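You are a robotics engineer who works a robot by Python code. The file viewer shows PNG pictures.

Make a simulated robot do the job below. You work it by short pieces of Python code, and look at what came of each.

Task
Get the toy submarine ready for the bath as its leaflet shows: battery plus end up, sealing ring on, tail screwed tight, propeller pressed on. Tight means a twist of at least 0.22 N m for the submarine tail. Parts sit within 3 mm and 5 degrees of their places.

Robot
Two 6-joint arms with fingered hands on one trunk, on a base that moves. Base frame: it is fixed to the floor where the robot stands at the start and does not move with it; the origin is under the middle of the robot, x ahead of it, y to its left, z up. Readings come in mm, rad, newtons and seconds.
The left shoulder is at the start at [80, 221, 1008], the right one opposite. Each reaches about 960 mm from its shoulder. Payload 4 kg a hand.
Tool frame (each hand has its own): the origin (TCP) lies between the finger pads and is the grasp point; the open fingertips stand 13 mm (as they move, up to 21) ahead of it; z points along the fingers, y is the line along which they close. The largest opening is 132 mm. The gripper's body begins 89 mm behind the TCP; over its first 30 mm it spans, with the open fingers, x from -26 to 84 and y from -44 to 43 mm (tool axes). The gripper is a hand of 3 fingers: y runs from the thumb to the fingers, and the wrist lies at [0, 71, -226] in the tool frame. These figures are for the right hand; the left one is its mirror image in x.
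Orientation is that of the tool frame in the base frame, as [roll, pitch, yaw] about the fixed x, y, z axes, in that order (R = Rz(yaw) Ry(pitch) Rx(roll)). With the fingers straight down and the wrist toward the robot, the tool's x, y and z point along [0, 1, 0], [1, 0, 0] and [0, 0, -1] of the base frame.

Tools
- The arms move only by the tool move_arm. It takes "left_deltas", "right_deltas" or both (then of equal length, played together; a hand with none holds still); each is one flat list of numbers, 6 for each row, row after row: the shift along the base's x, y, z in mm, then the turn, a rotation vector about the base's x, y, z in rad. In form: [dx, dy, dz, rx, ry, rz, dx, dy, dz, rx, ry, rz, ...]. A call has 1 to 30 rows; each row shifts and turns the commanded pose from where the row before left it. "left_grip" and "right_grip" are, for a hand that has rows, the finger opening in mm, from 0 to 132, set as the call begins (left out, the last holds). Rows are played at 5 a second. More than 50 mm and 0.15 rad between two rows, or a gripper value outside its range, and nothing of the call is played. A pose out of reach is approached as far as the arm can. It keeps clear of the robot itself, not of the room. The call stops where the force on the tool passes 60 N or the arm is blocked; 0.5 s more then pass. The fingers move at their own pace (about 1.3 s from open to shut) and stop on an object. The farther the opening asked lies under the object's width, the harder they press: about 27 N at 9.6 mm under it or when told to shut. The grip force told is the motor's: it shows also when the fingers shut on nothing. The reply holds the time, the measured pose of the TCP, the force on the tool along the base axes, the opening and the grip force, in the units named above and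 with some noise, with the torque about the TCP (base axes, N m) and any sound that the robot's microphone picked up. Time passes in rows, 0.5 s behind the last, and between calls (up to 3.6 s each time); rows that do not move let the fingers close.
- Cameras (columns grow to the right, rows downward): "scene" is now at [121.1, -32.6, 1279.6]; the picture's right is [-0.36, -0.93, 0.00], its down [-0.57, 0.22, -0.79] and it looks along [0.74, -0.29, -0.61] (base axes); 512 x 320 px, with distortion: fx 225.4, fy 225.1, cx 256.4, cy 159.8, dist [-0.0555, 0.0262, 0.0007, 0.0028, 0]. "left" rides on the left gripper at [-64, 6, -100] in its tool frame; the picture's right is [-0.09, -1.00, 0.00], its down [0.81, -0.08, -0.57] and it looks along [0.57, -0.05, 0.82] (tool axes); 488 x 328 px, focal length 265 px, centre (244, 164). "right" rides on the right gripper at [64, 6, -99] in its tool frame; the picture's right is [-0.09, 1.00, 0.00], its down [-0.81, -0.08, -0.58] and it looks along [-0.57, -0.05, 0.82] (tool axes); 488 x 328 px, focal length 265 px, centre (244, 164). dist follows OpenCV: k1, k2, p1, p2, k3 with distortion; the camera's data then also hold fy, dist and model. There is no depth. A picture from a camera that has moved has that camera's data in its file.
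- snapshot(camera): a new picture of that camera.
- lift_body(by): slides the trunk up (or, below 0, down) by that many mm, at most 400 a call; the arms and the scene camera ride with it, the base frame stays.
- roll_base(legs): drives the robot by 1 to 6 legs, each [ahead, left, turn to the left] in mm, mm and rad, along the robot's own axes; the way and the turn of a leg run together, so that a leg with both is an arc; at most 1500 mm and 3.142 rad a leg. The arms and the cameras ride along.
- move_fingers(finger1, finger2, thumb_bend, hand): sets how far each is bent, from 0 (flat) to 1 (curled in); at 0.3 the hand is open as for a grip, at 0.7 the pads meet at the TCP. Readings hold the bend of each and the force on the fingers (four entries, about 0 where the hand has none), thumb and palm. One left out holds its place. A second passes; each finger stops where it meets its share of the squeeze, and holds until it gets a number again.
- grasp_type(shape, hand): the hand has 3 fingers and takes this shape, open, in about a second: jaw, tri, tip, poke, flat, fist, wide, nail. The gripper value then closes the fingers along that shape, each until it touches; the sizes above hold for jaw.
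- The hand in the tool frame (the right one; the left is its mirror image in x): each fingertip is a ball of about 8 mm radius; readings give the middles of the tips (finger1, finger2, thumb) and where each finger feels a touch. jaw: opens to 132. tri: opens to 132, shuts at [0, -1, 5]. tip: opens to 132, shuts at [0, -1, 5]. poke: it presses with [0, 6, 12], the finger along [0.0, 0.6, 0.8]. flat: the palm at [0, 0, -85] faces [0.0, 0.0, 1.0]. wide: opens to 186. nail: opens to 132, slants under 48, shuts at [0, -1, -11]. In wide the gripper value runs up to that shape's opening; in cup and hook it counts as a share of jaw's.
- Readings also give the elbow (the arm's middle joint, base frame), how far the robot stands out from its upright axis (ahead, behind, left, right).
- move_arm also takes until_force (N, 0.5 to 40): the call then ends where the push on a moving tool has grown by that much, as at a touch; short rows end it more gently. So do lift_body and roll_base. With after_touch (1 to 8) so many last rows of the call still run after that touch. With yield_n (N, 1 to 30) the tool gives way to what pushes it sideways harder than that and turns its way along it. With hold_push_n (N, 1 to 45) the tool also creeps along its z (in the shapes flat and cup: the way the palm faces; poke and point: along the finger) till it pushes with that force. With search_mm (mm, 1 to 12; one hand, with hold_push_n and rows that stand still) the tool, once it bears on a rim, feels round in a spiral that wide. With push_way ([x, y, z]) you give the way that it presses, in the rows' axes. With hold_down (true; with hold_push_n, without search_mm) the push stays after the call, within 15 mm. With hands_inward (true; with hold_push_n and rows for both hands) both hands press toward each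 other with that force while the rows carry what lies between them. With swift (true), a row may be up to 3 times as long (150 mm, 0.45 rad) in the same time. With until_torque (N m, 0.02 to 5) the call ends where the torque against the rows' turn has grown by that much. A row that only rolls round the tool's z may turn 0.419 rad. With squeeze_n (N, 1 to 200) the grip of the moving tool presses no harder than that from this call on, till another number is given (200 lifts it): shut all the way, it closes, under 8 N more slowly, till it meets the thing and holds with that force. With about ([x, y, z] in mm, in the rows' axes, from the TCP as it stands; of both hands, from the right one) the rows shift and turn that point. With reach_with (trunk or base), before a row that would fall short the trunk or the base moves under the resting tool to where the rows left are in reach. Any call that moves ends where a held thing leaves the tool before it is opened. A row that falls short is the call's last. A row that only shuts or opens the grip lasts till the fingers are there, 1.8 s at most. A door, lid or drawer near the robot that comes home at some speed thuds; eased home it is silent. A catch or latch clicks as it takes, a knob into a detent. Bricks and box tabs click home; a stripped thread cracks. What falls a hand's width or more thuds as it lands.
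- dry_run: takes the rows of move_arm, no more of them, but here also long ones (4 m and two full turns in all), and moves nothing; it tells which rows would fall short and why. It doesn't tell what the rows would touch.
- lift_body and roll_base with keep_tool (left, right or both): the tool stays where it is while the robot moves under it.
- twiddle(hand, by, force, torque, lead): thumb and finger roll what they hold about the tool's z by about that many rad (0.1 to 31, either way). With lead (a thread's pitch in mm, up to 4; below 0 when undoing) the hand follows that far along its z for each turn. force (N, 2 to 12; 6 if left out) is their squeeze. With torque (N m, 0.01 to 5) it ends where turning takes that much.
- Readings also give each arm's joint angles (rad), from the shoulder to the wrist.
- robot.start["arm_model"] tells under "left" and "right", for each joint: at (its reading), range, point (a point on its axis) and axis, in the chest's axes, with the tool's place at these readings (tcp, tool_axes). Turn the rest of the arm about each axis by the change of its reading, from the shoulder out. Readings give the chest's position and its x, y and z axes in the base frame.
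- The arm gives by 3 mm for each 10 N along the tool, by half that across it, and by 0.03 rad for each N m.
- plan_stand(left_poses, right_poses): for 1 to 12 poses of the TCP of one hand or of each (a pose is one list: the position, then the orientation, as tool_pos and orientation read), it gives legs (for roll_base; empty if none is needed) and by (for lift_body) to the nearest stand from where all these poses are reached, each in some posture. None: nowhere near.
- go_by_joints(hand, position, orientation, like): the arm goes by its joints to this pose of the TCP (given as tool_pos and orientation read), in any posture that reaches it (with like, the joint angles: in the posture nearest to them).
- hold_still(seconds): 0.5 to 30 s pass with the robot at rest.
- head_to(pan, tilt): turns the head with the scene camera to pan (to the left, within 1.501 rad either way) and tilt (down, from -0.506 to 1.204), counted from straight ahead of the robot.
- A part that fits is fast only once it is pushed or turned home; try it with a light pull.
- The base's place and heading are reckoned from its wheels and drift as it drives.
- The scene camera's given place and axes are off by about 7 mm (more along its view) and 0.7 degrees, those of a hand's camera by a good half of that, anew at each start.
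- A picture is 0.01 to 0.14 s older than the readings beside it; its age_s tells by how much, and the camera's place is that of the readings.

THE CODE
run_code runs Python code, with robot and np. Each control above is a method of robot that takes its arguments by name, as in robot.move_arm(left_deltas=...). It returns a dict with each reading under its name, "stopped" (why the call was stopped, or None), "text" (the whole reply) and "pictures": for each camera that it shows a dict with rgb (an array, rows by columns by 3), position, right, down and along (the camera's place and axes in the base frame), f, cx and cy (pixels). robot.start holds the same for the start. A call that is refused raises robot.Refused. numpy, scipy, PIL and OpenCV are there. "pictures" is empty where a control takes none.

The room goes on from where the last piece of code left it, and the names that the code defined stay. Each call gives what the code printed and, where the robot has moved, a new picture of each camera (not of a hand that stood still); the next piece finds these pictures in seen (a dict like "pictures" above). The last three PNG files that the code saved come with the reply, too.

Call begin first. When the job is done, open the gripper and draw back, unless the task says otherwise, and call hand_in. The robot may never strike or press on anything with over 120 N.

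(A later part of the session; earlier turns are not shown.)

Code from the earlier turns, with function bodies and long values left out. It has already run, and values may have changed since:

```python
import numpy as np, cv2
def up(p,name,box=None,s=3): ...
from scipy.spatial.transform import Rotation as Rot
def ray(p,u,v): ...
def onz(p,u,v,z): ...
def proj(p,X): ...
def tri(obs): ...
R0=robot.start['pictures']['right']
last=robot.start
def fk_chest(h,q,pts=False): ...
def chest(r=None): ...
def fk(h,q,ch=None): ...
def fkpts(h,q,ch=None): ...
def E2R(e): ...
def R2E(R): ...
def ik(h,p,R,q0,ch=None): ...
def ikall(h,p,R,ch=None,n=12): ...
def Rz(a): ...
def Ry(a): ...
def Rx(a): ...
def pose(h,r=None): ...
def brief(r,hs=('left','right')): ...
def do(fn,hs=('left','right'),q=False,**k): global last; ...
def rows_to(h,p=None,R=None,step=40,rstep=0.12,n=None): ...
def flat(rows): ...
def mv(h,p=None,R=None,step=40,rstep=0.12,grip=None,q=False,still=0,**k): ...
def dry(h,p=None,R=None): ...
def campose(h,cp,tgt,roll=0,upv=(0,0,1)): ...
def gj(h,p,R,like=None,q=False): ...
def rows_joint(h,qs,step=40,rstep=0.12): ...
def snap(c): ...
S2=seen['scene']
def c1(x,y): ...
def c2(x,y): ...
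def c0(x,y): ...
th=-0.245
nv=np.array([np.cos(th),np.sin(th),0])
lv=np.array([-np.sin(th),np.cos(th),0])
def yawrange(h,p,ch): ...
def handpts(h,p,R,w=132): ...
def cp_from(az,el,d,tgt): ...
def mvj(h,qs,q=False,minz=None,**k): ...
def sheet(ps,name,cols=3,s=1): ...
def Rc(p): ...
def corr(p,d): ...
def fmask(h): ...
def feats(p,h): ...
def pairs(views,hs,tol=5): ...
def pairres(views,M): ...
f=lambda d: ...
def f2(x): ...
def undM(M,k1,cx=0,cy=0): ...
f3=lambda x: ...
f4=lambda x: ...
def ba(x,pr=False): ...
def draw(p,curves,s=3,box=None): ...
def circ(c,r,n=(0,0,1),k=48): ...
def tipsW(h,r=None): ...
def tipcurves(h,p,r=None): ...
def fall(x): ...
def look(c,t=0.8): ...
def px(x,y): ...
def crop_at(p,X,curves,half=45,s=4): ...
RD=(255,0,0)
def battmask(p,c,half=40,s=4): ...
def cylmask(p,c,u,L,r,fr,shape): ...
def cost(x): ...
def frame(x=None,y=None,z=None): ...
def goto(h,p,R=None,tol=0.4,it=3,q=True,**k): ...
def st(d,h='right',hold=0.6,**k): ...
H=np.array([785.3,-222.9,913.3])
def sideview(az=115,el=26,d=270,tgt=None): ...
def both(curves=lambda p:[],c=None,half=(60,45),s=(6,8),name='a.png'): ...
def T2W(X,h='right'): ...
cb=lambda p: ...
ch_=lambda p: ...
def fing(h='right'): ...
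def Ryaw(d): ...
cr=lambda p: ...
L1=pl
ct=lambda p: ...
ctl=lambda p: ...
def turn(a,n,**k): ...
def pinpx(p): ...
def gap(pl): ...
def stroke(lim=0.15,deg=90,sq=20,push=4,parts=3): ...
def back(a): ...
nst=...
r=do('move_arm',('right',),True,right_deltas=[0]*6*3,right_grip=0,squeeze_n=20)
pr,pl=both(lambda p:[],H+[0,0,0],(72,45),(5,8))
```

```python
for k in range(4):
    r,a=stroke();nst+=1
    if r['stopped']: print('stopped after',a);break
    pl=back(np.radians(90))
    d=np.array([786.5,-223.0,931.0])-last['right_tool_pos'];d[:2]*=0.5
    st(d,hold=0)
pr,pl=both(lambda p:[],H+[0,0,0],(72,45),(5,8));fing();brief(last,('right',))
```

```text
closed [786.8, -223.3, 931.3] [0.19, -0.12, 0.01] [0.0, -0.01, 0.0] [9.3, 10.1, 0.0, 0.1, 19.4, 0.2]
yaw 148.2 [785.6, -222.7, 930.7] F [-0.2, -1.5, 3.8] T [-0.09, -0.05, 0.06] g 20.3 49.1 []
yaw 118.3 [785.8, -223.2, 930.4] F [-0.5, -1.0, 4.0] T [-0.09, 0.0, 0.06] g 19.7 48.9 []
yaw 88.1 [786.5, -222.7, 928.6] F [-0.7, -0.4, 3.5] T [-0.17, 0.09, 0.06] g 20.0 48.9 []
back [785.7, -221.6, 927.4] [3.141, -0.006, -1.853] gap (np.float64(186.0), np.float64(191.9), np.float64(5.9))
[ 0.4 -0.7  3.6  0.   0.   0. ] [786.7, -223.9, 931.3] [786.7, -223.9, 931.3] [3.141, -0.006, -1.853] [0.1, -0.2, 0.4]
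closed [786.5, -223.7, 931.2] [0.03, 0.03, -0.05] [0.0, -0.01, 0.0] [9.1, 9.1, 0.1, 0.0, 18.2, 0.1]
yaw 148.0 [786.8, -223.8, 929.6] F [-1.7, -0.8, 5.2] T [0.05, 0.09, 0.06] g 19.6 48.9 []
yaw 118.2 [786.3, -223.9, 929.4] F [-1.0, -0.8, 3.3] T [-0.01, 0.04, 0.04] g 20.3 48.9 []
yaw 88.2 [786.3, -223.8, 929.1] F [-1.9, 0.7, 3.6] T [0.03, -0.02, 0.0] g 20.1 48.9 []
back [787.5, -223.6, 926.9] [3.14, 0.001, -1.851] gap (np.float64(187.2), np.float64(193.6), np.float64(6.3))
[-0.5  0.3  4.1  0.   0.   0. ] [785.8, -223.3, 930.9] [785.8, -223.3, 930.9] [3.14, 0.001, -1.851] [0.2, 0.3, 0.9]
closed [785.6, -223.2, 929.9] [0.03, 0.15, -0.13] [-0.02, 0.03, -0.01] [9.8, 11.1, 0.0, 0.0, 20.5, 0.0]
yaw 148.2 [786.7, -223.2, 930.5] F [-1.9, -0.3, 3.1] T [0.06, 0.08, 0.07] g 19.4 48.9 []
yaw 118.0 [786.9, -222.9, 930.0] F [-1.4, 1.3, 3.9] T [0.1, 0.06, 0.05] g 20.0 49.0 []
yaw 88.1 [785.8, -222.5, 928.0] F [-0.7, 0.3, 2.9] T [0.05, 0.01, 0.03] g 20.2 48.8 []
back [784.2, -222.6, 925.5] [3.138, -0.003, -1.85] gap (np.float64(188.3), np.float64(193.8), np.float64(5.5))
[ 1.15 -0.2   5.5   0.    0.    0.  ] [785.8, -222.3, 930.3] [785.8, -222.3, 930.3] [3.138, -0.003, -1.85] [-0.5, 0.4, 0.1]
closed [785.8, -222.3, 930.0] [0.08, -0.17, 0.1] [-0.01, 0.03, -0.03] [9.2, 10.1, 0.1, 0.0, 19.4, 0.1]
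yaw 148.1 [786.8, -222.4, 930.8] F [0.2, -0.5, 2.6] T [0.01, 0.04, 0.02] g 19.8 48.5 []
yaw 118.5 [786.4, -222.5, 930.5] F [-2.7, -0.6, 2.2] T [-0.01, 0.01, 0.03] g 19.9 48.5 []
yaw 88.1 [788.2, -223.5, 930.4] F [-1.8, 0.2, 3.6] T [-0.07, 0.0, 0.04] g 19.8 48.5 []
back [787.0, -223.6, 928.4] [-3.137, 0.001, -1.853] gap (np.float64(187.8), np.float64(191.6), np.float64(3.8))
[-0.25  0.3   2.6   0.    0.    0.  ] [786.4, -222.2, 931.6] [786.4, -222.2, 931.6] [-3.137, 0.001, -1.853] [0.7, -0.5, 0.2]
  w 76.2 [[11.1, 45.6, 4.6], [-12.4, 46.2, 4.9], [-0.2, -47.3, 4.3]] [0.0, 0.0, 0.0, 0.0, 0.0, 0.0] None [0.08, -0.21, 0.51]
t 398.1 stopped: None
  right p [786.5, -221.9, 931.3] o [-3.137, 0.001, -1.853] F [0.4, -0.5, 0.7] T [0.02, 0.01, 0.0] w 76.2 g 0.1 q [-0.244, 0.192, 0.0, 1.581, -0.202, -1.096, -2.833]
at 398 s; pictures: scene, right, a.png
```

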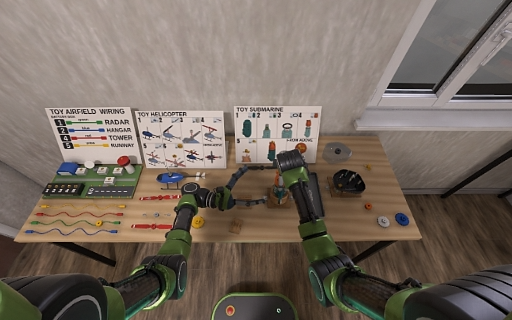

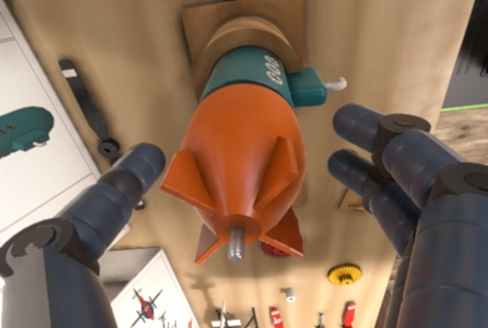

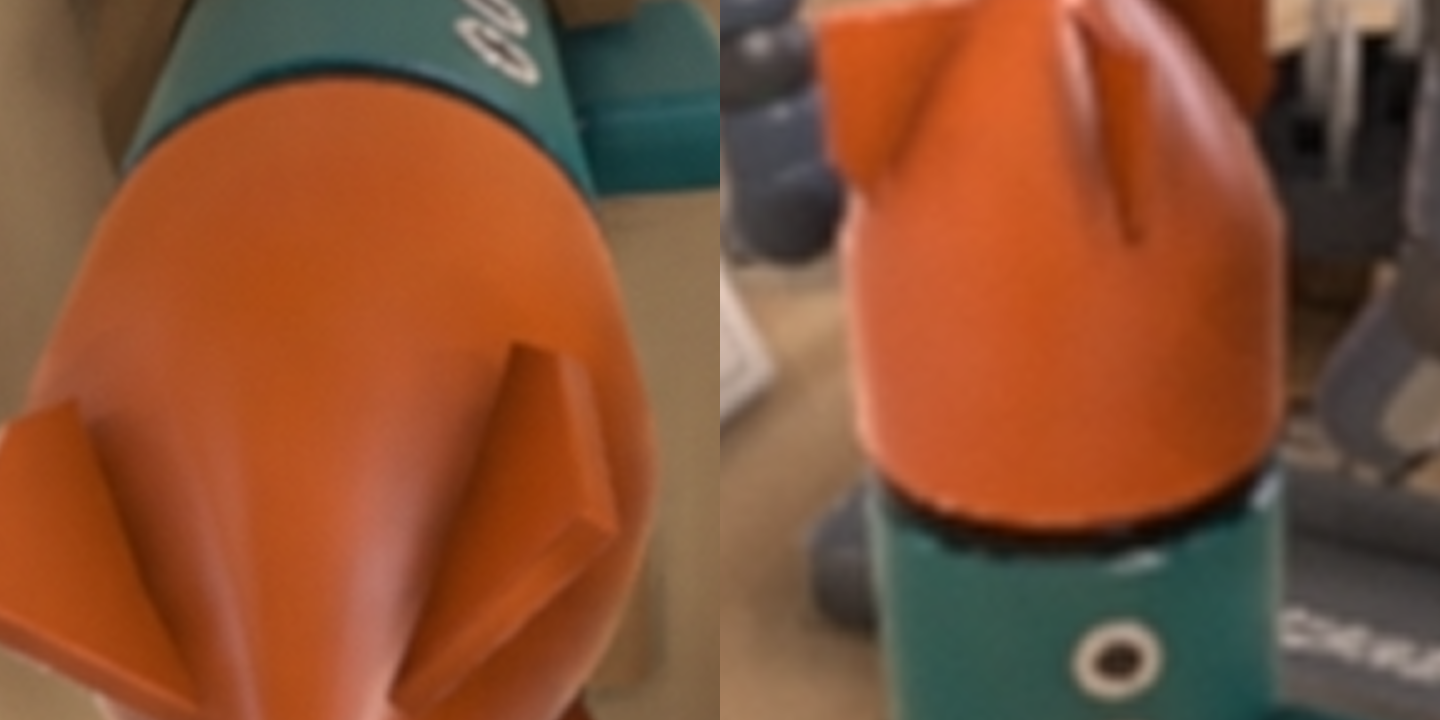

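```python
st([0,0,-3.5],hold=0)
for k in range(3):
    r,a=stroke(parts=4);nst+=1
    if r['stopped']: print('stopped after',a);break
    pl=back(np.radians(90))
    d=np.array([786.5,-223.0,927.0])-last['right_tool_pos'];d[:2]*=0.5
    st(d,hold=0)
pr,pl=both(lambda p:[],H+[0,0,0],(72,45),(5,8));fing();brief(last,('right',))
```

```text
[ 0.   0.  -3.5  0.   0.   0. ] [787.5, -222.2, 926.0] [787.5, -222.2, 926.0] [-3.137, 0.001, -1.853] [-0.7, 0.0, -0.5]
closed [787.2, -222.3, 926.2] [-0.07, -0.04, 0.23] [0.03, 0.02, 0.04] [8.8, 9.9, 0.1, 0.1, 18.4, 0.0]
yaw 155.6 [787.3, -222.5, 924.6] F [0.4, -1.0, 4.9] T [-0.01, 0.0, 0.04] g 19.9 48.6 []
yaw 133.4 [787.3, -222.7, 924.5] F [-0.3, -1.6, 3.1] T [-0.06, -0.03, 0.07] g 19.8 48.5 []
yaw 110.7 [787.3, -222.9, 924.1] F [-1.6, -0.7, 5.5] T [-0.14, 0.0, 0.04] g 19.7 48.5 []
yaw 88.1 [787.7, -224.2, 924.5] F [-1.0, -1.6, 4.6] T [-0.21, 0.04, 0.06] g 19.8 48.5 []
back [787.3, -222.7, 923.3] [-3.138, -0.002, -1.848] gap (np.float64(189.0), np.float64(192.7), np.float64(3.8))
[-0.4  -0.15  3.7   0.    0.    0.  ] [786.6, -223.7, 926.1] [786.6, -223.7, 926.1] [-3.139, -0.002, -1.853] [-0.7, -0.4, 0.2]
closed [786.5, -224.4, 926.0] [-0.14, -0.07, 0.04] [0.01, 0.04, 0.0] [9.7, 10.5, 0.1, 0.0, 20.2, 0.0]
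yaw 155.6 [787.7, -223.5, 924.3] F [-0.1, -0.9, 3.1] T [0.0, 0.03, 0.03] g 19.9 48.9 []
yaw 132.9 [787.8, -223.5, 924.1] F [-1.0, -1.0, 3.2] T [-0.09, 0.01, 0.03] g 19.8 48.9 []
yaw 110.6 [787.8, -223.6, 923.8] F [-3.1, 1.2, 4.6] T [-0.02, 0.04, 0.04] g 19.7 48.9 []
yaw 88.2 [786.9, -223.4, 925.5] F [-1.4, 0.5, 3.7] T [-0.07, 0.06, 0.04] g 19.9 48.8 []
back [786.6, -221.6, 921.9] [-3.136, -0.001, -1.848] gap (np.float64(189.4), np.float64(192.7), np.float64(3.3))
[-0.05 -0.7   5.1   0.    0.    0.  ] [785.8, -223.6, 924.6] [785.8, -223.6, 924.6] [-3.136, -0.001, -1.848] [0.3, 0.2, 0.2]
closed [786.0, -224.2, 924.6] [-0.1, -0.1, 0.0] [0.02, 0.04, -0.04] [9.2, 10.1, 0.0, 0.1, 18.8, 0.0]
t 430.6 stopped: stopped in row 6 (right hand): the torque grew by the amount asked; the commanded pose is now the measured one
  right p [785.8, -224.4, 924.4] o [3.138, 0.001, -2.217] F [-1.1, -1.3, -0.8] T [-0.02, 0.03, 0.06] w 47.9 g 20.9 q [-0.288, 0.225, 0.0, 1.524, -0.45, -1.211, -2.41]
yaw 157.0 [785.8, -224.4, 924.4] F [-1.1, -1.3, -0.8] T [-0.02, 0.03, 0.06] g 20.9 47.9 []
stopped after 0.36800059952531206
  w 47.9 [[12.1, 31.8, 5.7], [-11.7, 33.3, 5.1], [0.7, -32.6, 3.4]] [9.6, 10.0, 0.1, 0.0, 19.2, 0.1] [[9.5, 27.2, 4.6], [-9.9, 27.9, 5.3], [0.2, -26.5, 3.5]] [-0.73, -0.53, 0.25]
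t 431.2 stopped: None
  right p [785.7, -224.4, 924.4] o [3.139, 0.001, -2.217] F [-1.2, -1.0, -0.2] T [0.02, 0.06, 0.04] w 47.9 g 20.4 q [-0.288, 0.225, 0.0, 1.524, -0.45, -1.211, -2.409]
at 431 s; pictures: scene, right, a.png
```

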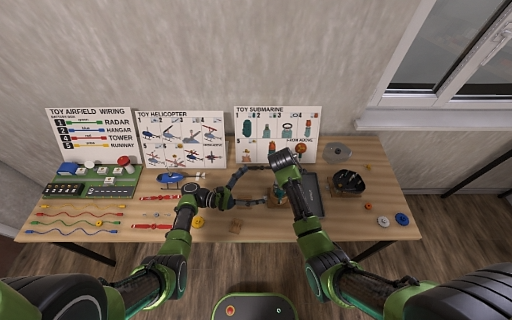

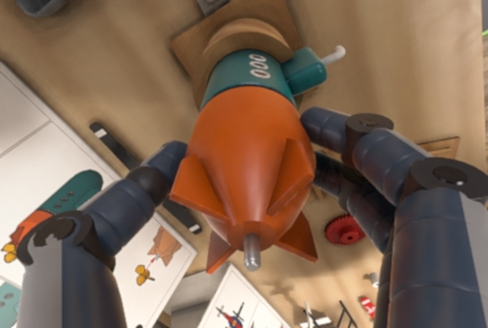

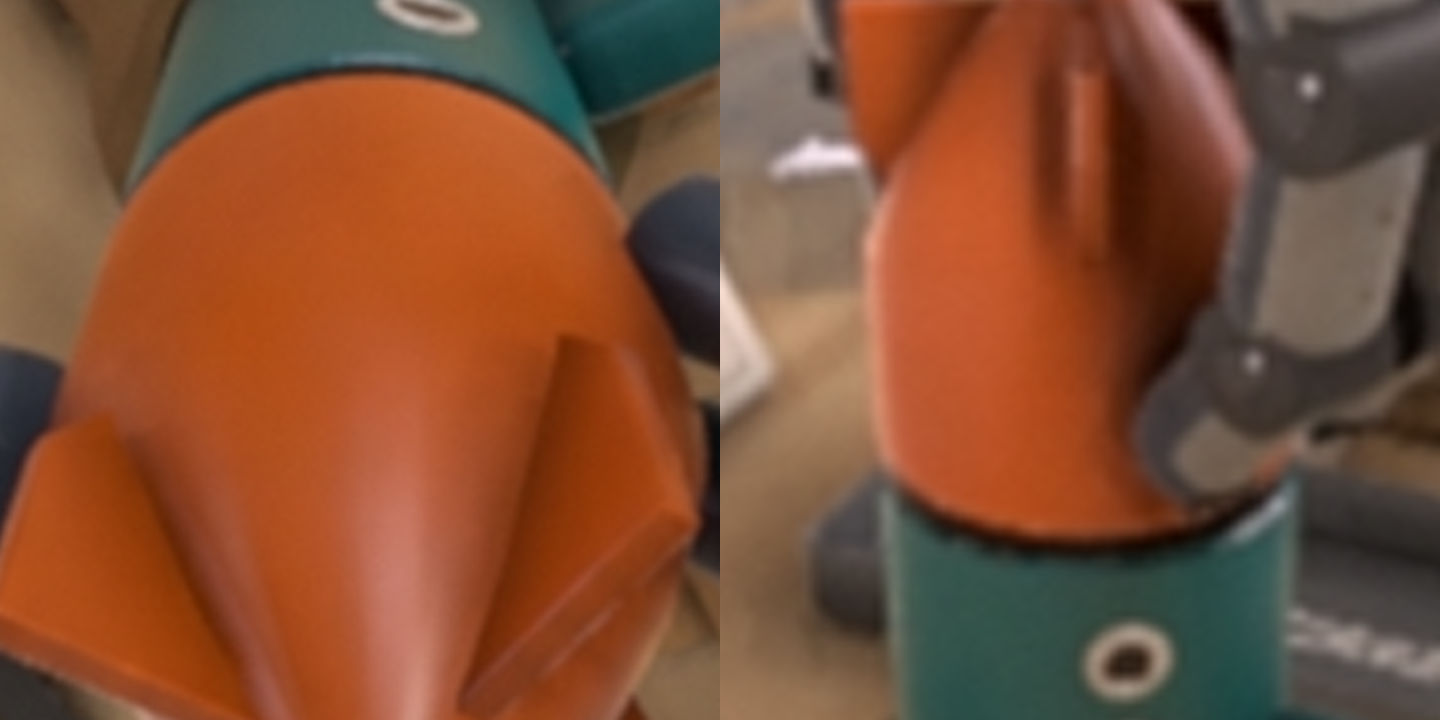

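```python
def tq(n=4):
    T=[];F=[]
    for i in range(n):
        r=do('hold_still',q=True,seconds=0.5);T.append(r['right_ft_torque']);F.append(r['right_mean force'])
    return np.mean(T,0),np.mean(F,0)
def yawnow(): return np.degrees((np.arctan2(*pose('right')[1][[1,0],1])-th)%(2*np.pi))
r=do('move_arm',('right',),True,right_deltas=[0]*6*2,right_grip=0,squeeze_n=25)
print(tq())
for i in range(14):
    r=do('move_arm',('right',),True,right_deltas=[0,0,0,0,0,-0.0125]*2)
    T,F=tq(3);print(i,'yaw %.1f'%yawnow(),r['right_ft_torque'],T,F,last['right_finger forces'],[l for l in r['text'].split('\n') if l.split(':')[0] not in r])
    if T[2]>0.28 or r['right_ft_torque'][2]>0.36 or r['stopped']: break
```

```text
(array([-0.003,  0.015,  0.038]), array([-0.528, -0.448,  0.087]))
0 yaw 155.9 [-0.01, -0.01, 0.21] [-0.02  -0.003  0.193] [-0.713 -1.16   2.177] [13.3, 12.2, 0.1, 0.0, 24.9, 0.0] []
1 yaw 154.7 [-0.08, -0.04, 0.21] [-0.037 -0.02   0.237] [-2.167 -0.567  2.493] [13.7, 12.6, 0.1, 0.0, 24.4, 0.1] []
2 yaw 153.0 [0.01, 0.02, 0.18] [0.02  0.037 0.213] [-2.203 -0.3   -0.183] [13.8, 12.7, 0.1, 0.0, 23.8, 0.0] []
3 yaw 151.8 [0.01, 0.01, 0.3] [0.007 0.04  0.297] [-1.917 -0.637  0.053] [13.6, 12.3, 0.1, 0.1, 24.2, 0.0] []
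at 443 s; pictures: scene, right
```

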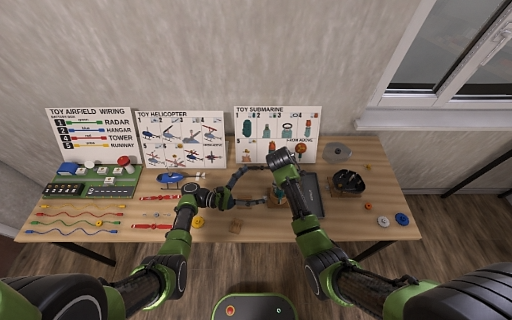

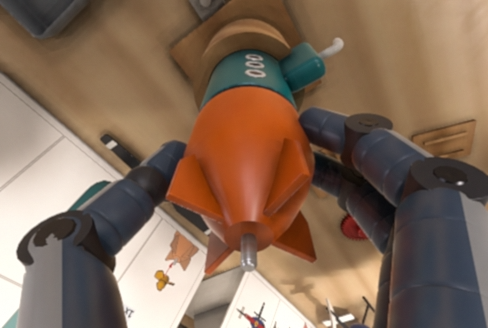

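```python
r=do('move_arm',('right',),True,right_deltas=[0,0,0,0,0,-0.009]*2)
T,F=tq(6);print('yaw %.1f'%yawnow(),r['right_ft_torque'],T,F,last['right_finger forces'],[l for l in r['text'].split('\n') if l.split(':')[0] not in r])
pr,pl=both(lambda p:[],H+[0,0,0],(72,45),(5,8));fing()
```

```text
yaw 150.8 [0.03, -0.03, 0.26] [-0.022 -0.013  0.305] [-1.042 -0.862  0.038] [13.3, 12.2, 0.0, 0.1, 24.4, 0.0] []
  w 48.2 [[12.2, 29.6, 5.1], [-12.7, 32.4, 4.9], [0.7, -32.6, 3.4]] [13.5, 12.2, 0.0, 0.0, 24.4, 0.0] [[9.4, 25.8, 5.4], [-9.6, 27.6, 4.4], [-0.2, -27.4, 4.2]] [-1.06, -0.99, -0.27]
at 447 s; pictures: scene, a.png
```

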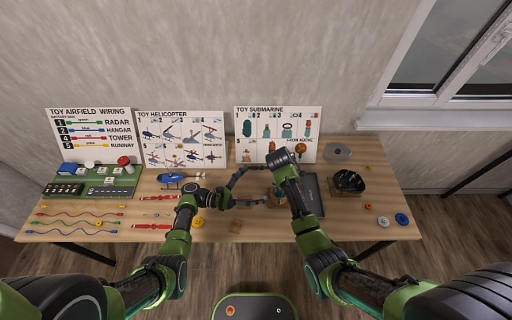

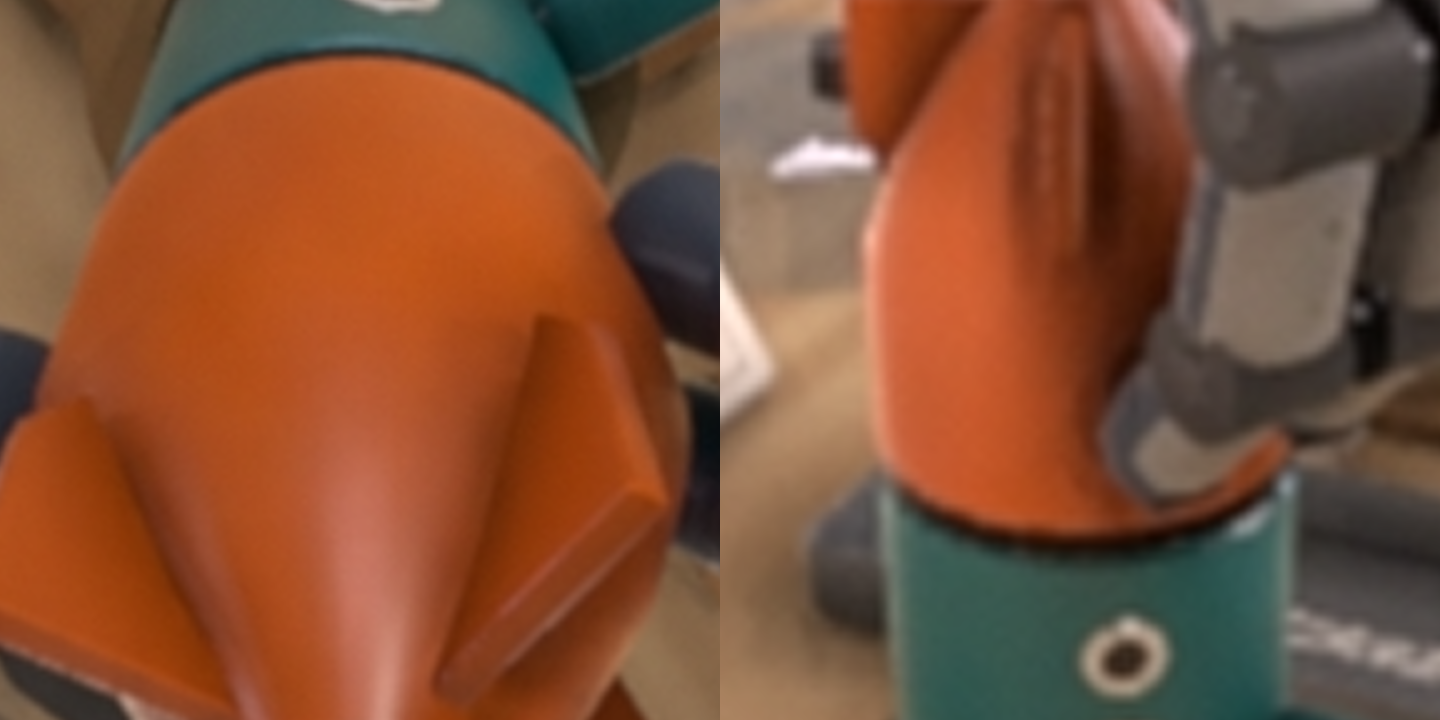

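```python
r=do('move_arm',('right',),right_deltas=[0]*6*3,right_grip=80)
print(tq(4))
r=do('move_arm',('right',),True,right_deltas=[0,0,10,0,0,0]*9)
pr,pl=both(lambda p:[],H+[0,0,45],(72,45),(5,8));brief(last,('right',));L2=pl
up(pl,'b.png',(160,70,330,320),4)
```

```text
t 448.5 stopped: None
  right p [787.3, -223.9, 926.6] o [3.14, -0.003, -2.335] F [-1.2, -0.1, -0.2] T [0.01, -0.04, 0.02] w 78.6 g 0.1 q [-0.304, 0.243, 0.0, 1.501, -0.518, -1.267, -2.285]
(array([0.008, 0.002, 0.012]), array([-0.302, -0.102, -0.018]))
t 453.5 stopped: None
  right p [787.4, -224.1, 1015.2] o [3.14, -0.003, -2.335] F [-0.2, 0.8, -0.2] T [0.0, 0.03, 0.0] w 78.6 g 0.0 q [-0.304, 0.288, 0.0, 1.703, -0.494, -1.485, -2.405]
at 453 s; pictures: scene, right, a.png, b.png
```

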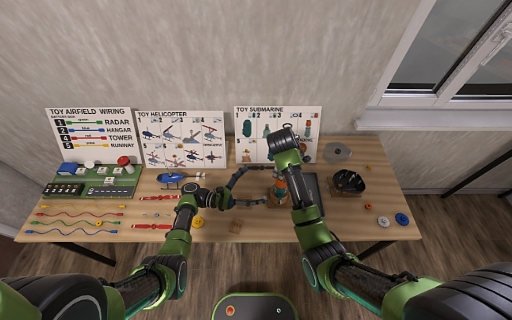

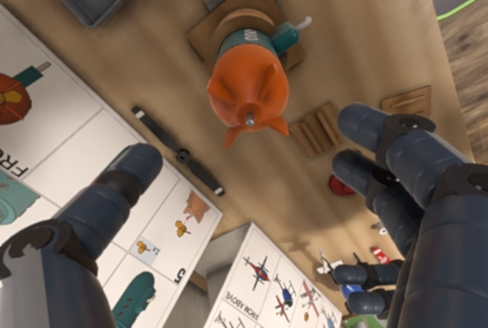

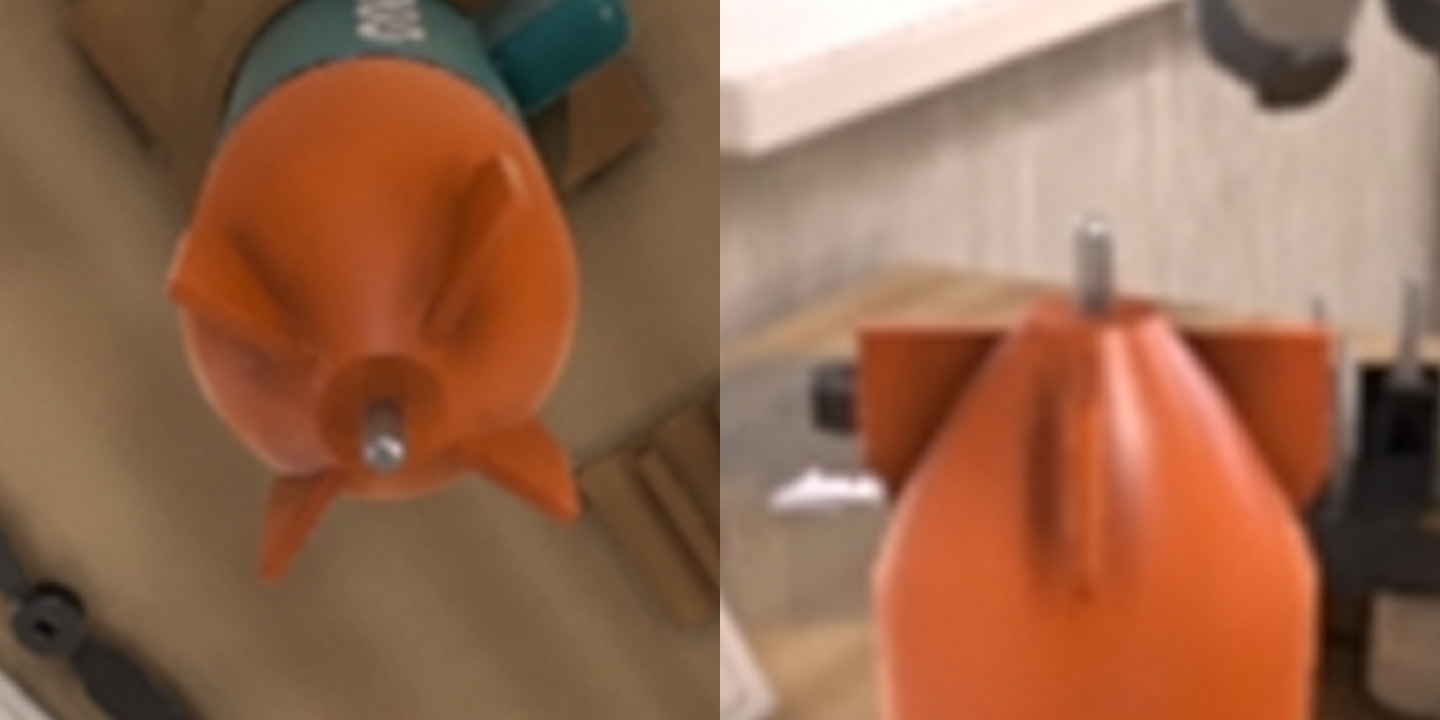

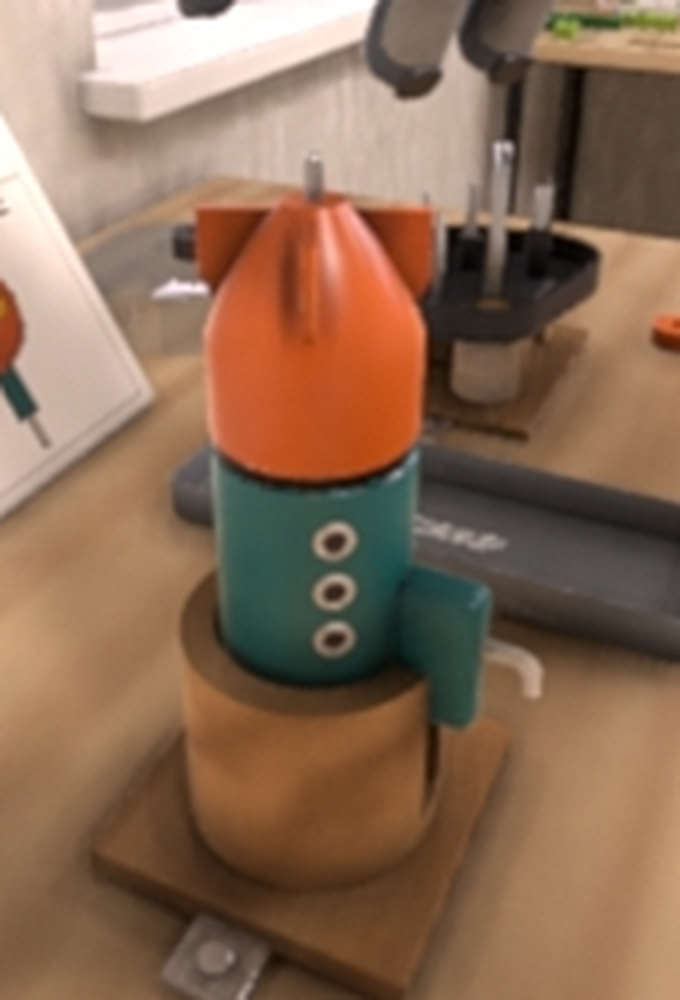

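```python
pLnow,RLnow=pose('left')
r=mv('left',pLnow-RLnow[:,2]*40+[0,0,110],Rot.from_rotvec([0,0,0.15]).as_matrix()@RLnow,step=25)
qLt=np.array([0.3,-0.2,0,2.4,0.6,-1.1,1.2]);print(fk('left',qLt)[0],fkpts('left',qLt).round().tolist())
r=mvj('left',[qLt],minz=1000)
r=mv('right',[760,-330,1110],Ryaw(165),step=30)
r=do('head_to',q=True,pan=-1.2,tilt=1.0)
```

```text
t 455.0 stopped: None
  left p [749.4, -50.3, 1099.0] o [0.512, 1.41, -0.711] F [-0.6, -0.6, 0.4] T [0.01, -0.01, -0.02] w 132.0 g 0.0 q [0.131, -0.03, 0.0, 1.602, 1.628, -1.81, -0.138]
[ 853.228  221.268 1199.438] [[371.0, 227.0, 1590.0], [371.0, 227.0, 1486.0], [349.0, 226.0, 1376.0], [334.0, 225.0, 1111.0], [445.0, 231.0, 1145.0], [633.0, 241.0, 1282.0], [690.0, 209.0, 1259.0]]
t 458.5 stopped: None
  left p [857.7, 219.1, 1197.0] o [2.797, 1.214, 3.01] F [0.3, -0.3, 1.0] T [0.0, 0.03, -0.01] w 132.0 g 0.1 q [0.291, -0.199, 0.0, 2.393, 0.595, -1.087, 1.197]
t 460.2 stopped: None
  right p [757.9, -330.6, 1111.0] o [3.14, 0.005, -2.082] F [0.4, 0.4, 0.4] T [0.0, 0.01, 0.01] w 78.6 g 0.0 q [-0.028, 0.325, 0.0, 1.958, -0.183, -1.604, -2.916]
at 462 s; pictures: scene, right, left
```

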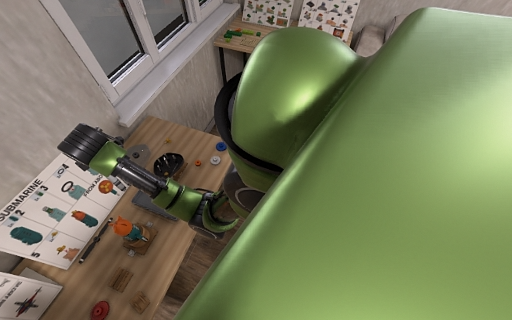

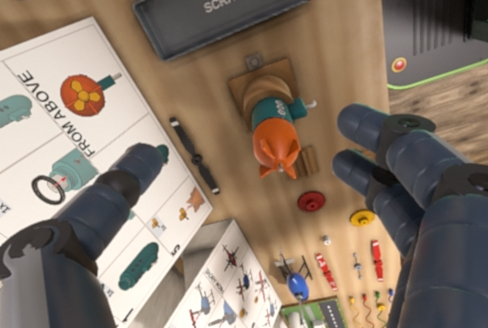

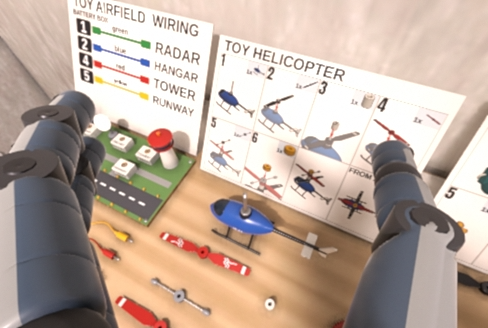

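```python
S3=seen['scene'];Pp=(onz(S3,168.3,141.2,766)+onz(S2,*c2(1301,212),766))/2;print(onz(S3,168.3,141.2,766),onz(S2,*c2(1301,212),766),Pp@nv,Pp@lv)
gb=onz(S2,*c2(1230,255),820);cv_=onz(S2,*c2(1182,166),800);print(gb@nv,gb@lv,cv_@nv,cv_@lv)
for n0,l0,cz in [(300,-280,1380),(330,-280,1380),(330,-280,1430),(330,-200,1380)]:
    ch=(nv*n0+lv*l0+[0,0,cz],Rz(th));print(n0,l0,cz,yawrange('right',Pp+[0,0,10],ch),yawrange('right',Pp+[0,0,200],ch))
up(R0,'a.png',None,2)
r=do('head_to',q=True,pan=0,tilt=0.95)
```

```text
[ 844.721 -723.691  766.   ] [ 837.879 -718.267  766.   ] 991.0546226843747 -495.3857487106187
869.4956647231501 -347.52785507722393 1065.2822546922096 -340.274658929388
300 -280 1380 [-165, -150, -135, -120, -105, 105, 120, 135, 150, 165] [-165, -150, -135, -120, -105, -90, -75, 75, 90, 105, 120, 135, 150, 165]
330 -280 1380 [-165, -150, -135, -120, -105, -90, -75, 75, 90, 105, 120, 135, 150, 165] [-165, -150, -135, -120, -105, -90, 90, 105, 120, 135, 150, 165]
330 -280 1430 [-165, -150, -135, -120, -105, 105, 120, 135, 150, 165] [-165, -150, -135, -120, -105, -90, -75, 75, 90, 105, 120, 135, 150, 165]
330 -200 1380 [-180, -165, -150, -135, -120, -105, -90, 75, 90, 105, 120, 135, 150, 165] [-165, -150, -135, -120, -105, -90, 75, 90, 105, 120, 135, 150, 165]
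at 464 s; pictures: scene, a.png
```

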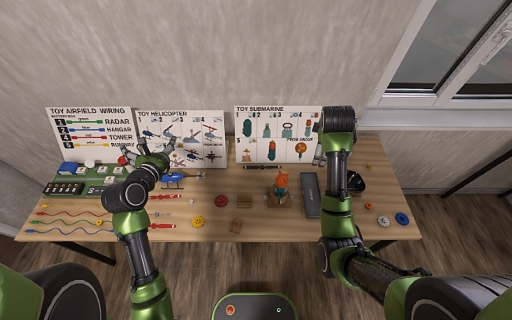

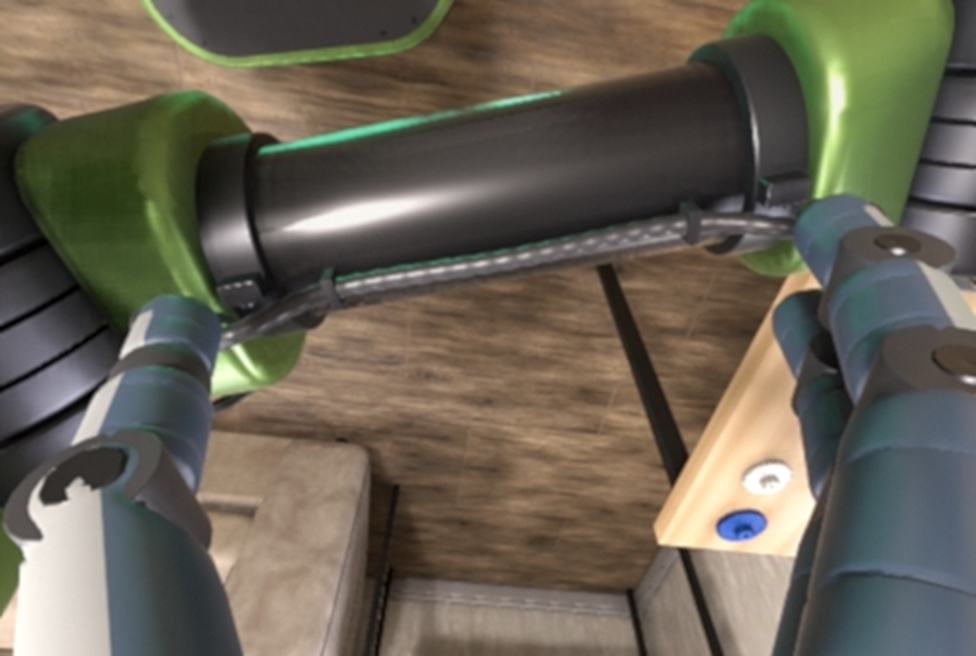

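```python
base0=list(last['robot x, y, heading'])
r=do('roll_base',legs=[[0,-350,0],[110,0,0]]);print(r['robot x, y, heading'])
if not r['stopped']: r=do('lift_body',by=-85)
```

```text
t 467.7 stopped: None
  left p [874.2, -141.3, 1197.5] o [2.803, 1.22, 3.021] F [0.4, -0.4, 0.8] T [0.02, -0.04, -0.03] w 132.0 g 0.1 q [0.29, -0.201, 0.0, 2.393, 0.593, -1.084, 1.197]
  right p [777.3, -690.2, 1112.6] o [-3.141, 0.005, -2.079] F [-0.6, -0.1, -0.5] T [-0.02, 0.0, 0.0] w 78.6 g 0.0 q [-0.03, 0.325, 0.0, 1.96, -0.185, -1.604, -2.916]
[262.2, -331.2, -0.243]
t 469.4 stopped: None
  left p [877.9, -142.0, 1112.1] o [2.803, 1.22, 3.021] F [-0.5, 0.7, 0.5] T [0.0, -0.01, 0.02] w 132.0 g 0.2 q [0.291, -0.199, 0.0, 2.393, 0.595, -1.084, 1.197]
  right p [780.0, -690.5, 1026.7] o [3.141, 0.005, -2.079] F [0.6, -0.2, 0.2] T [0.0, -0.01, -0.02] w 78.6 g 0.1 q [-0.03, 0.325, 0.0, 1.96, -0.185, -1.604, -2.915]
at 469 s; pictures: scene, right, left
```

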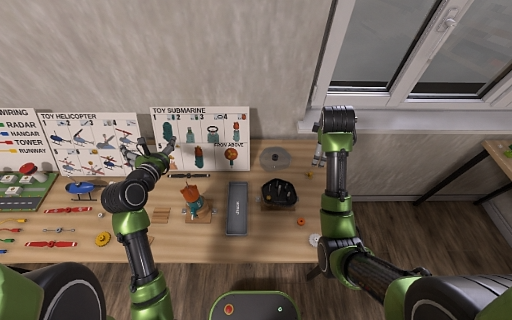

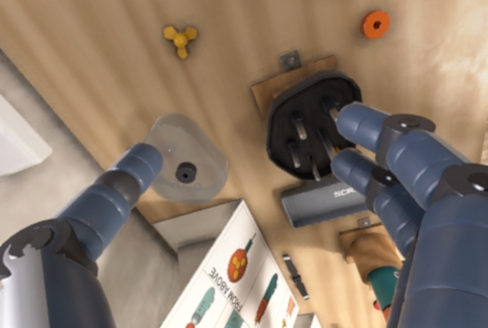

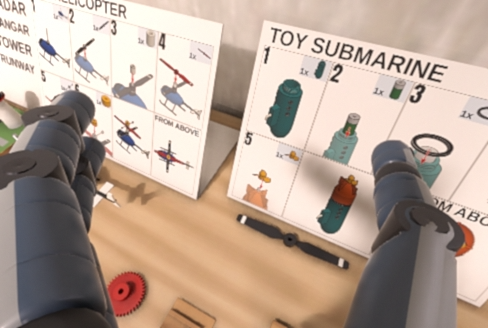

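```python
p=look('right');PV=[p];Pp=onz(p,180.5,40,772);print(Pp,Pp@nv,Pp@lv)
r=mv('right',[Pp[0],Pp[1],920],Ryaw(160),step=25,q=True)
PV.append(look('right'))
r=mv('right',[Pp[0],Pp[1],830],Ryaw(160),step=15,q=True,still=1)
PV.append(look('right'))
r=mv('right',None,Ryaw(115),q=True,still=1)
PV.append(look('right'));brief(last,('right',))
sheet([cv2.resize(crop_at(p,Pp,[(Pp,RD)],hf,8),(720,720)) for p,hf in zip(PV,(24,32,45,45))],'a.png',2)
```

```text
[ 840.875 -735.911  772.   ] 994.264103268651 -509.9752900324118
t 478.6 stopped: None
  right p [842.7, -734.9, 829.3] o [-3.14, 0.002, -2.95] F [0.0, 0.0, 0.1] T [0.01, 0.02, 0.0] w 78.7 g 0.1 q [-0.058, 0.48, 0.0, 1.117, -0.66, -1.351, -1.878]
at 479 s; pictures: scene, right, a.png
```

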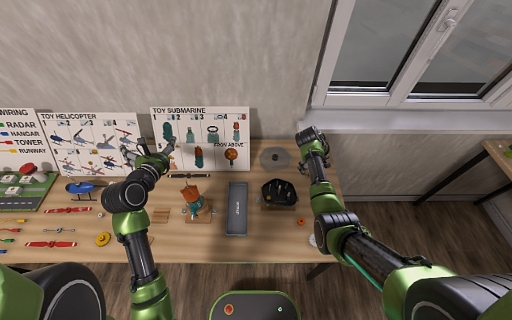

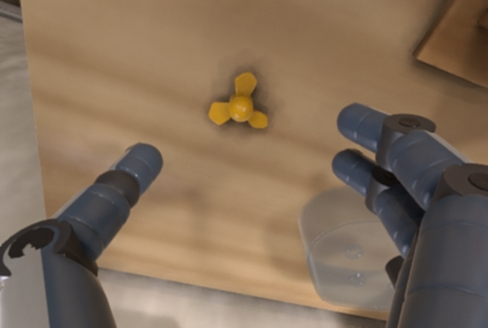

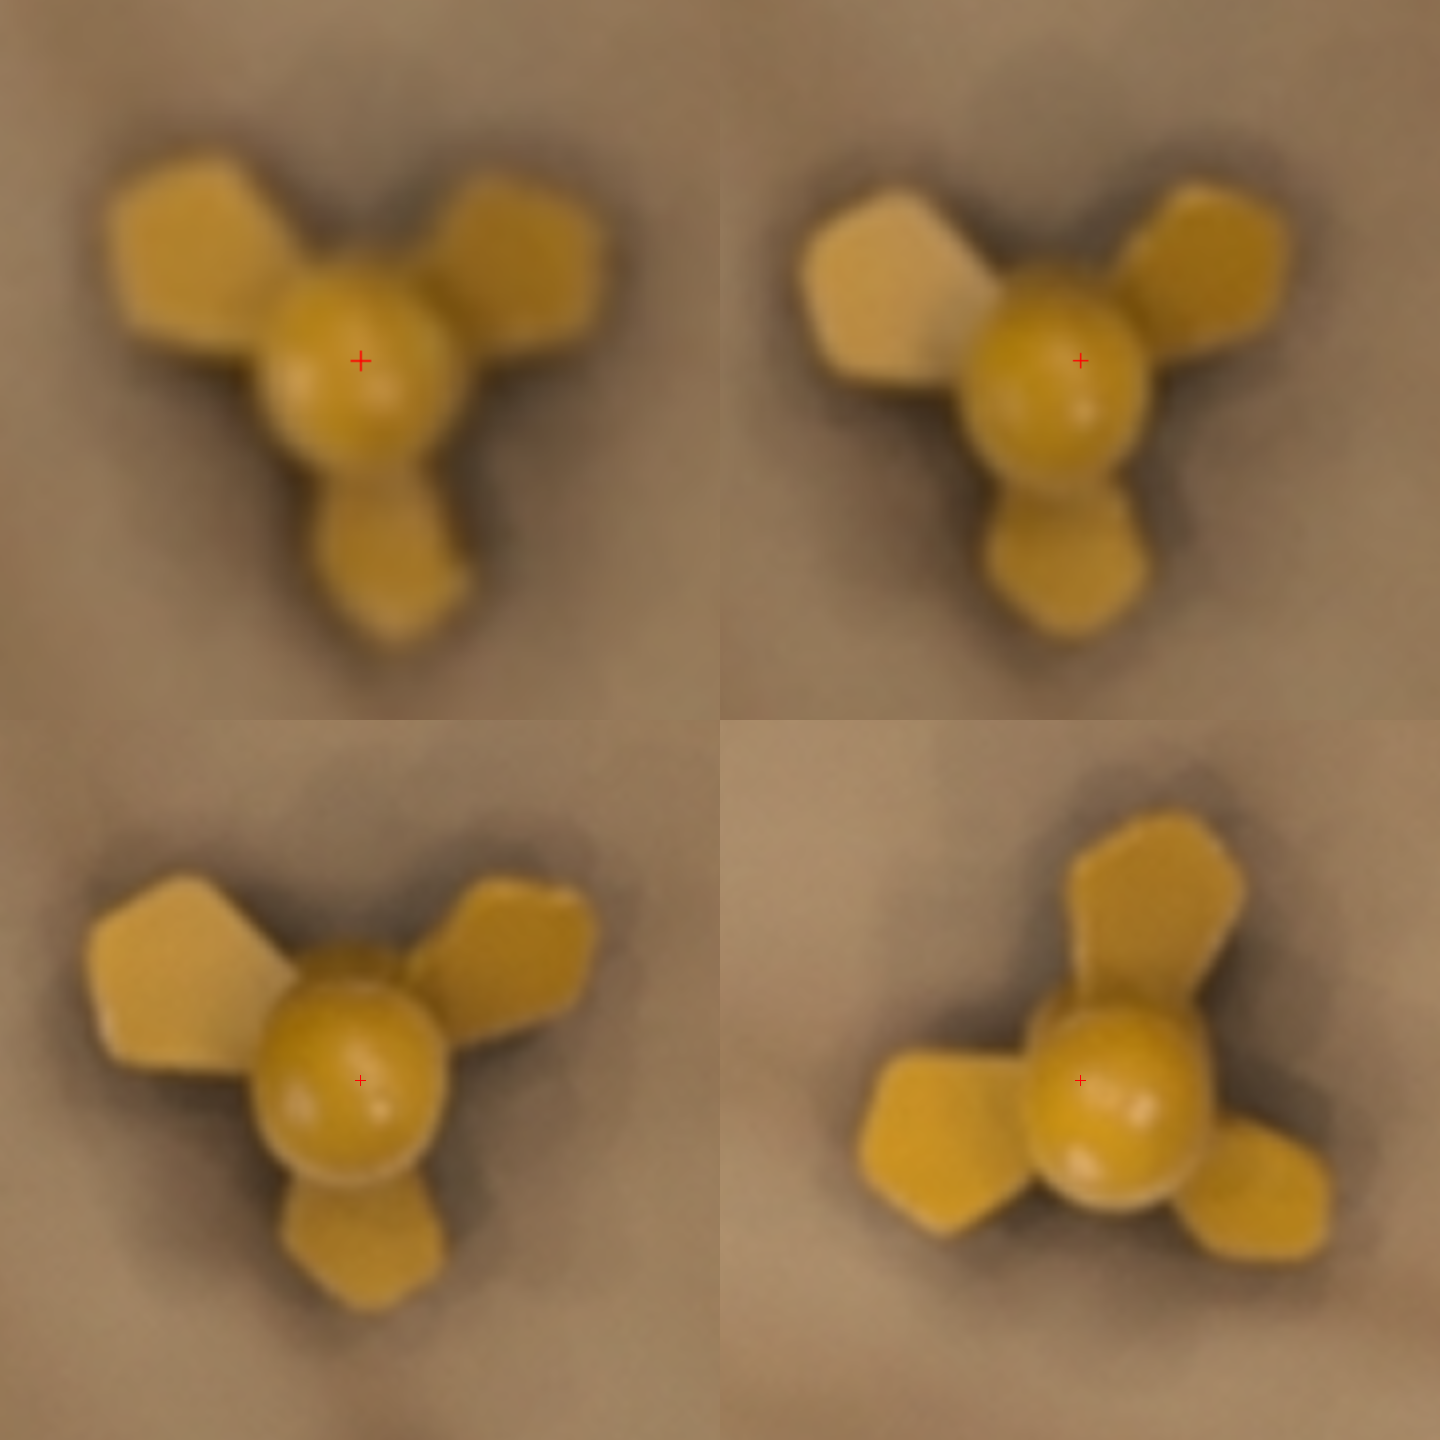

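```python
for yaw in (115,160):
    R0_=Ryaw(yaw);Rv=R0_@Ry(np.radians(-18))
    tp=np.array([Pp[0],Pp[1],797])+R0_[:,0]*55
    print(handpts('right',tp,Rv,79)[:,2].min(),ik('right',tp,Rv,last['right_joint angles'])[1])
    r=mv('right',tp,Rv,step=15,q=True,still=1,until_force=4)
    PV.append(look('right'))
    a=Pp-PV[-1]['position'];print(np.degrees(np.arcsin(a[2]/np.linalg.norm(a))),np.linalg.norm(a))
sheet([cv2.resize(crop_at(p,Pp,[(Pp,RD)],45,8),(720,720)) for p in PV[-2:]],'a.png',2)
```

```text
780.9280613556637 6.726150964735258e-13
-33.51575721511834 179.75904917967003
780.9280613556637 3.657582601016664
-33.882156292976944 176.07274034241541
at 486 s; pictures: scene, right, a.png
```

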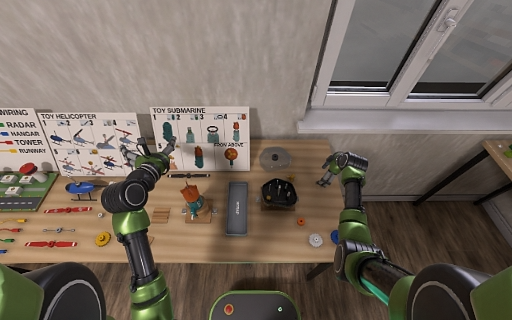

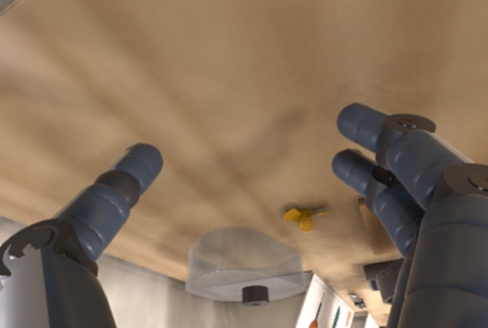

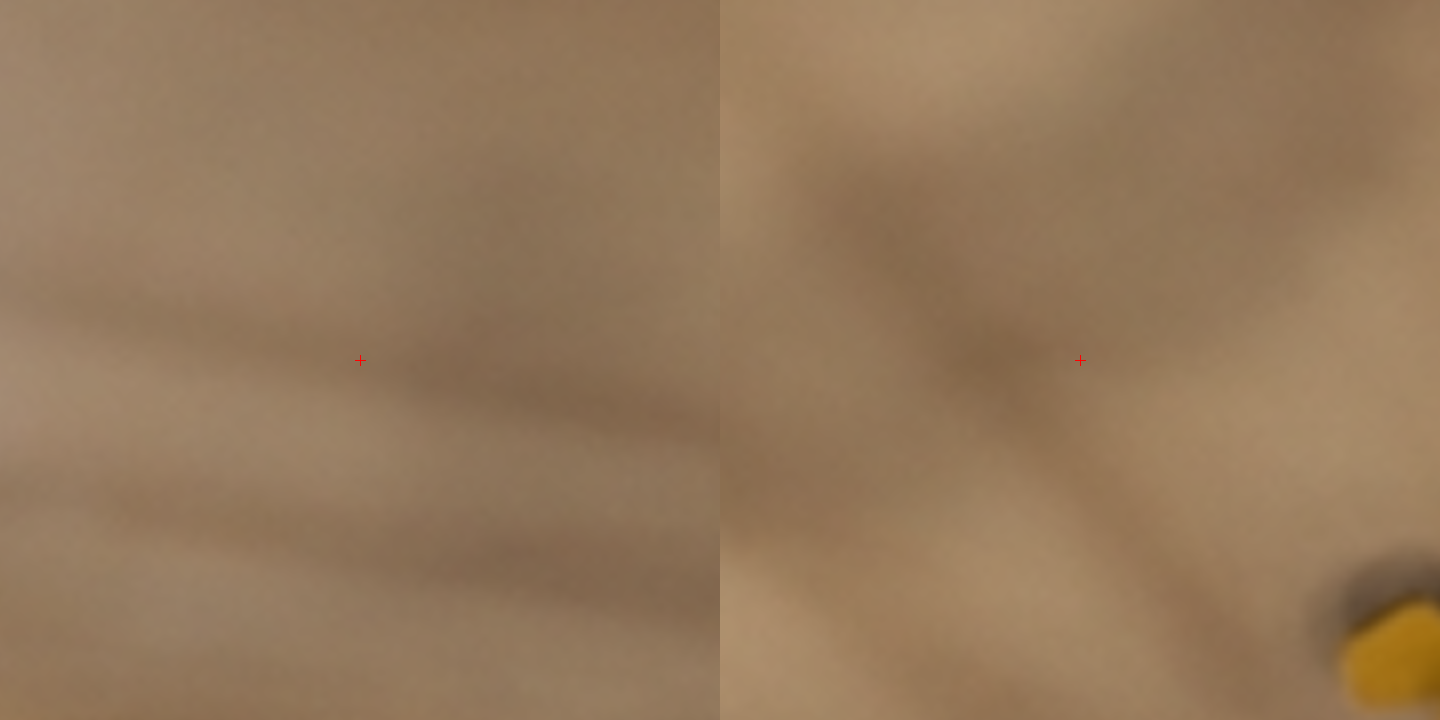

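```python
sheet([draw(p,[(Pp,RD)],1.5.__trunc__()) for p in PV[-4:]],'a.png',2,1.5)
print(last['text'])
print(onz(PV[-1],305,217,768),Pp)
for p in PV[-4:]: print(p['r']['right_tool_pos'],p['r']['right_orientation'],p['position'],p['along'],p['r']['right_joint angles'])
```

```text
time: 485.7
left_tool_pos: [877.3, -140.3, 1112.4]
left_orientation: [2.796, 1.216, 3.016]
left_wrist_force: [-0.3, -0.4, 0.0]
left_mean force: [0.29, 0.02, 0.03]
left_ft_torque: [0.0, -0.03, 0.0]
left_width: 132.0
left_finger_force: 0.2
left_shape: jaw
left_bend: [0.3, 0.3, 0.3]
left_finger forces: [0.0, 0.0, 0.0, 0.0, 0.0, 0.0]
left_fingertips: [[-11.8, 74.3, 5.2], [11.9, 74.4, 4.8], [0.0, -75.1, 3.8]]
left_joint angles: [0.29, -0.199, 0.0, 2.391, 0.595, -1.084, 1.197]
left_elbow: [354.3, -140.3, 1024.6]
right_tool_pos: [811.6, -779.8, 796.8]
right_orientation: [3.14, 0.311, -2.174]
right_wrist_force: [-0.7, 0.6, 0.1]
right_mean force: [0.24, 0.01, 0.02]
right_ft_torque: [0.04, 0.0, 0.01]
right_width: 78.7
right_finger_force: 0.1
right_shape: tri
right_bend: [0.46, 0.46, 0.46]
right_finger forces: [0.1, 0.1, 0.0, 0.0, 0.1, 0.0]
right_fingertips: [[12.2, 48.3, 5.0], [-12.5, 48.1, 5.1], [0.0, -49.4, 4.6]]
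right_joint angles: [0.257, 0.293, 0.0, 1.274, 0.227, -0.84, -3.012]
right_elbow: [413.7, -632.7, 1051.9]
trunk travel left (down, up): [-654.0, 186.0]
robot x, y, heading: [262.1, -331.2, -0.243]
stands out: [712.0, 290.0, 412.0, 420.0]
chest position: [263.5, -333.8, 1401.1]
chest axes: [[0.971, -0.2392, -0.002], [0.2392, 0.971, 0.0002], [0.0019, -0.0007, 1.0]]
head pan, tilt: [0.002, 0.949]
[ 847.458 -651.344  768.   ] [ 840.875 -735.911  772.   ]
[841.7, -735.3, 829.1] [3.141, -0.001, -2.162] [ 798.454 -785.12   926.335] [ 0.368  0.443 -0.818] [0.016, 0.361, 0.0, 1.295, -0.253, -0.998, -2.744]
[842.7, -734.9, 829.3] [-3.14, 0.002, -2.95] [ 774.389 -737.66   929.132] [ 0.575  0.055 -0.816] [-0.058, 0.48, 0.0, 1.117, -0.66, -1.351, -1.878]
[784.9, -746.2, 797.6] [3.14, 0.311, -2.956] [ 692.325 -755.766  871.257] [ 0.794  0.09  -0.601] [0.051, 0.145, 0.0, 1.473, -0.55, -1.082, -1.805]
[811.6, -779.8, 796.8] [3.14, 0.311, -2.174] [ 752.892 -852.639  870.158] [ 0.5    0.622 -0.602] [0.257, 0.293, 0.0, 1.274, 0.227, -0.84, -3.012]
at 486 s; pictures: a.png
```

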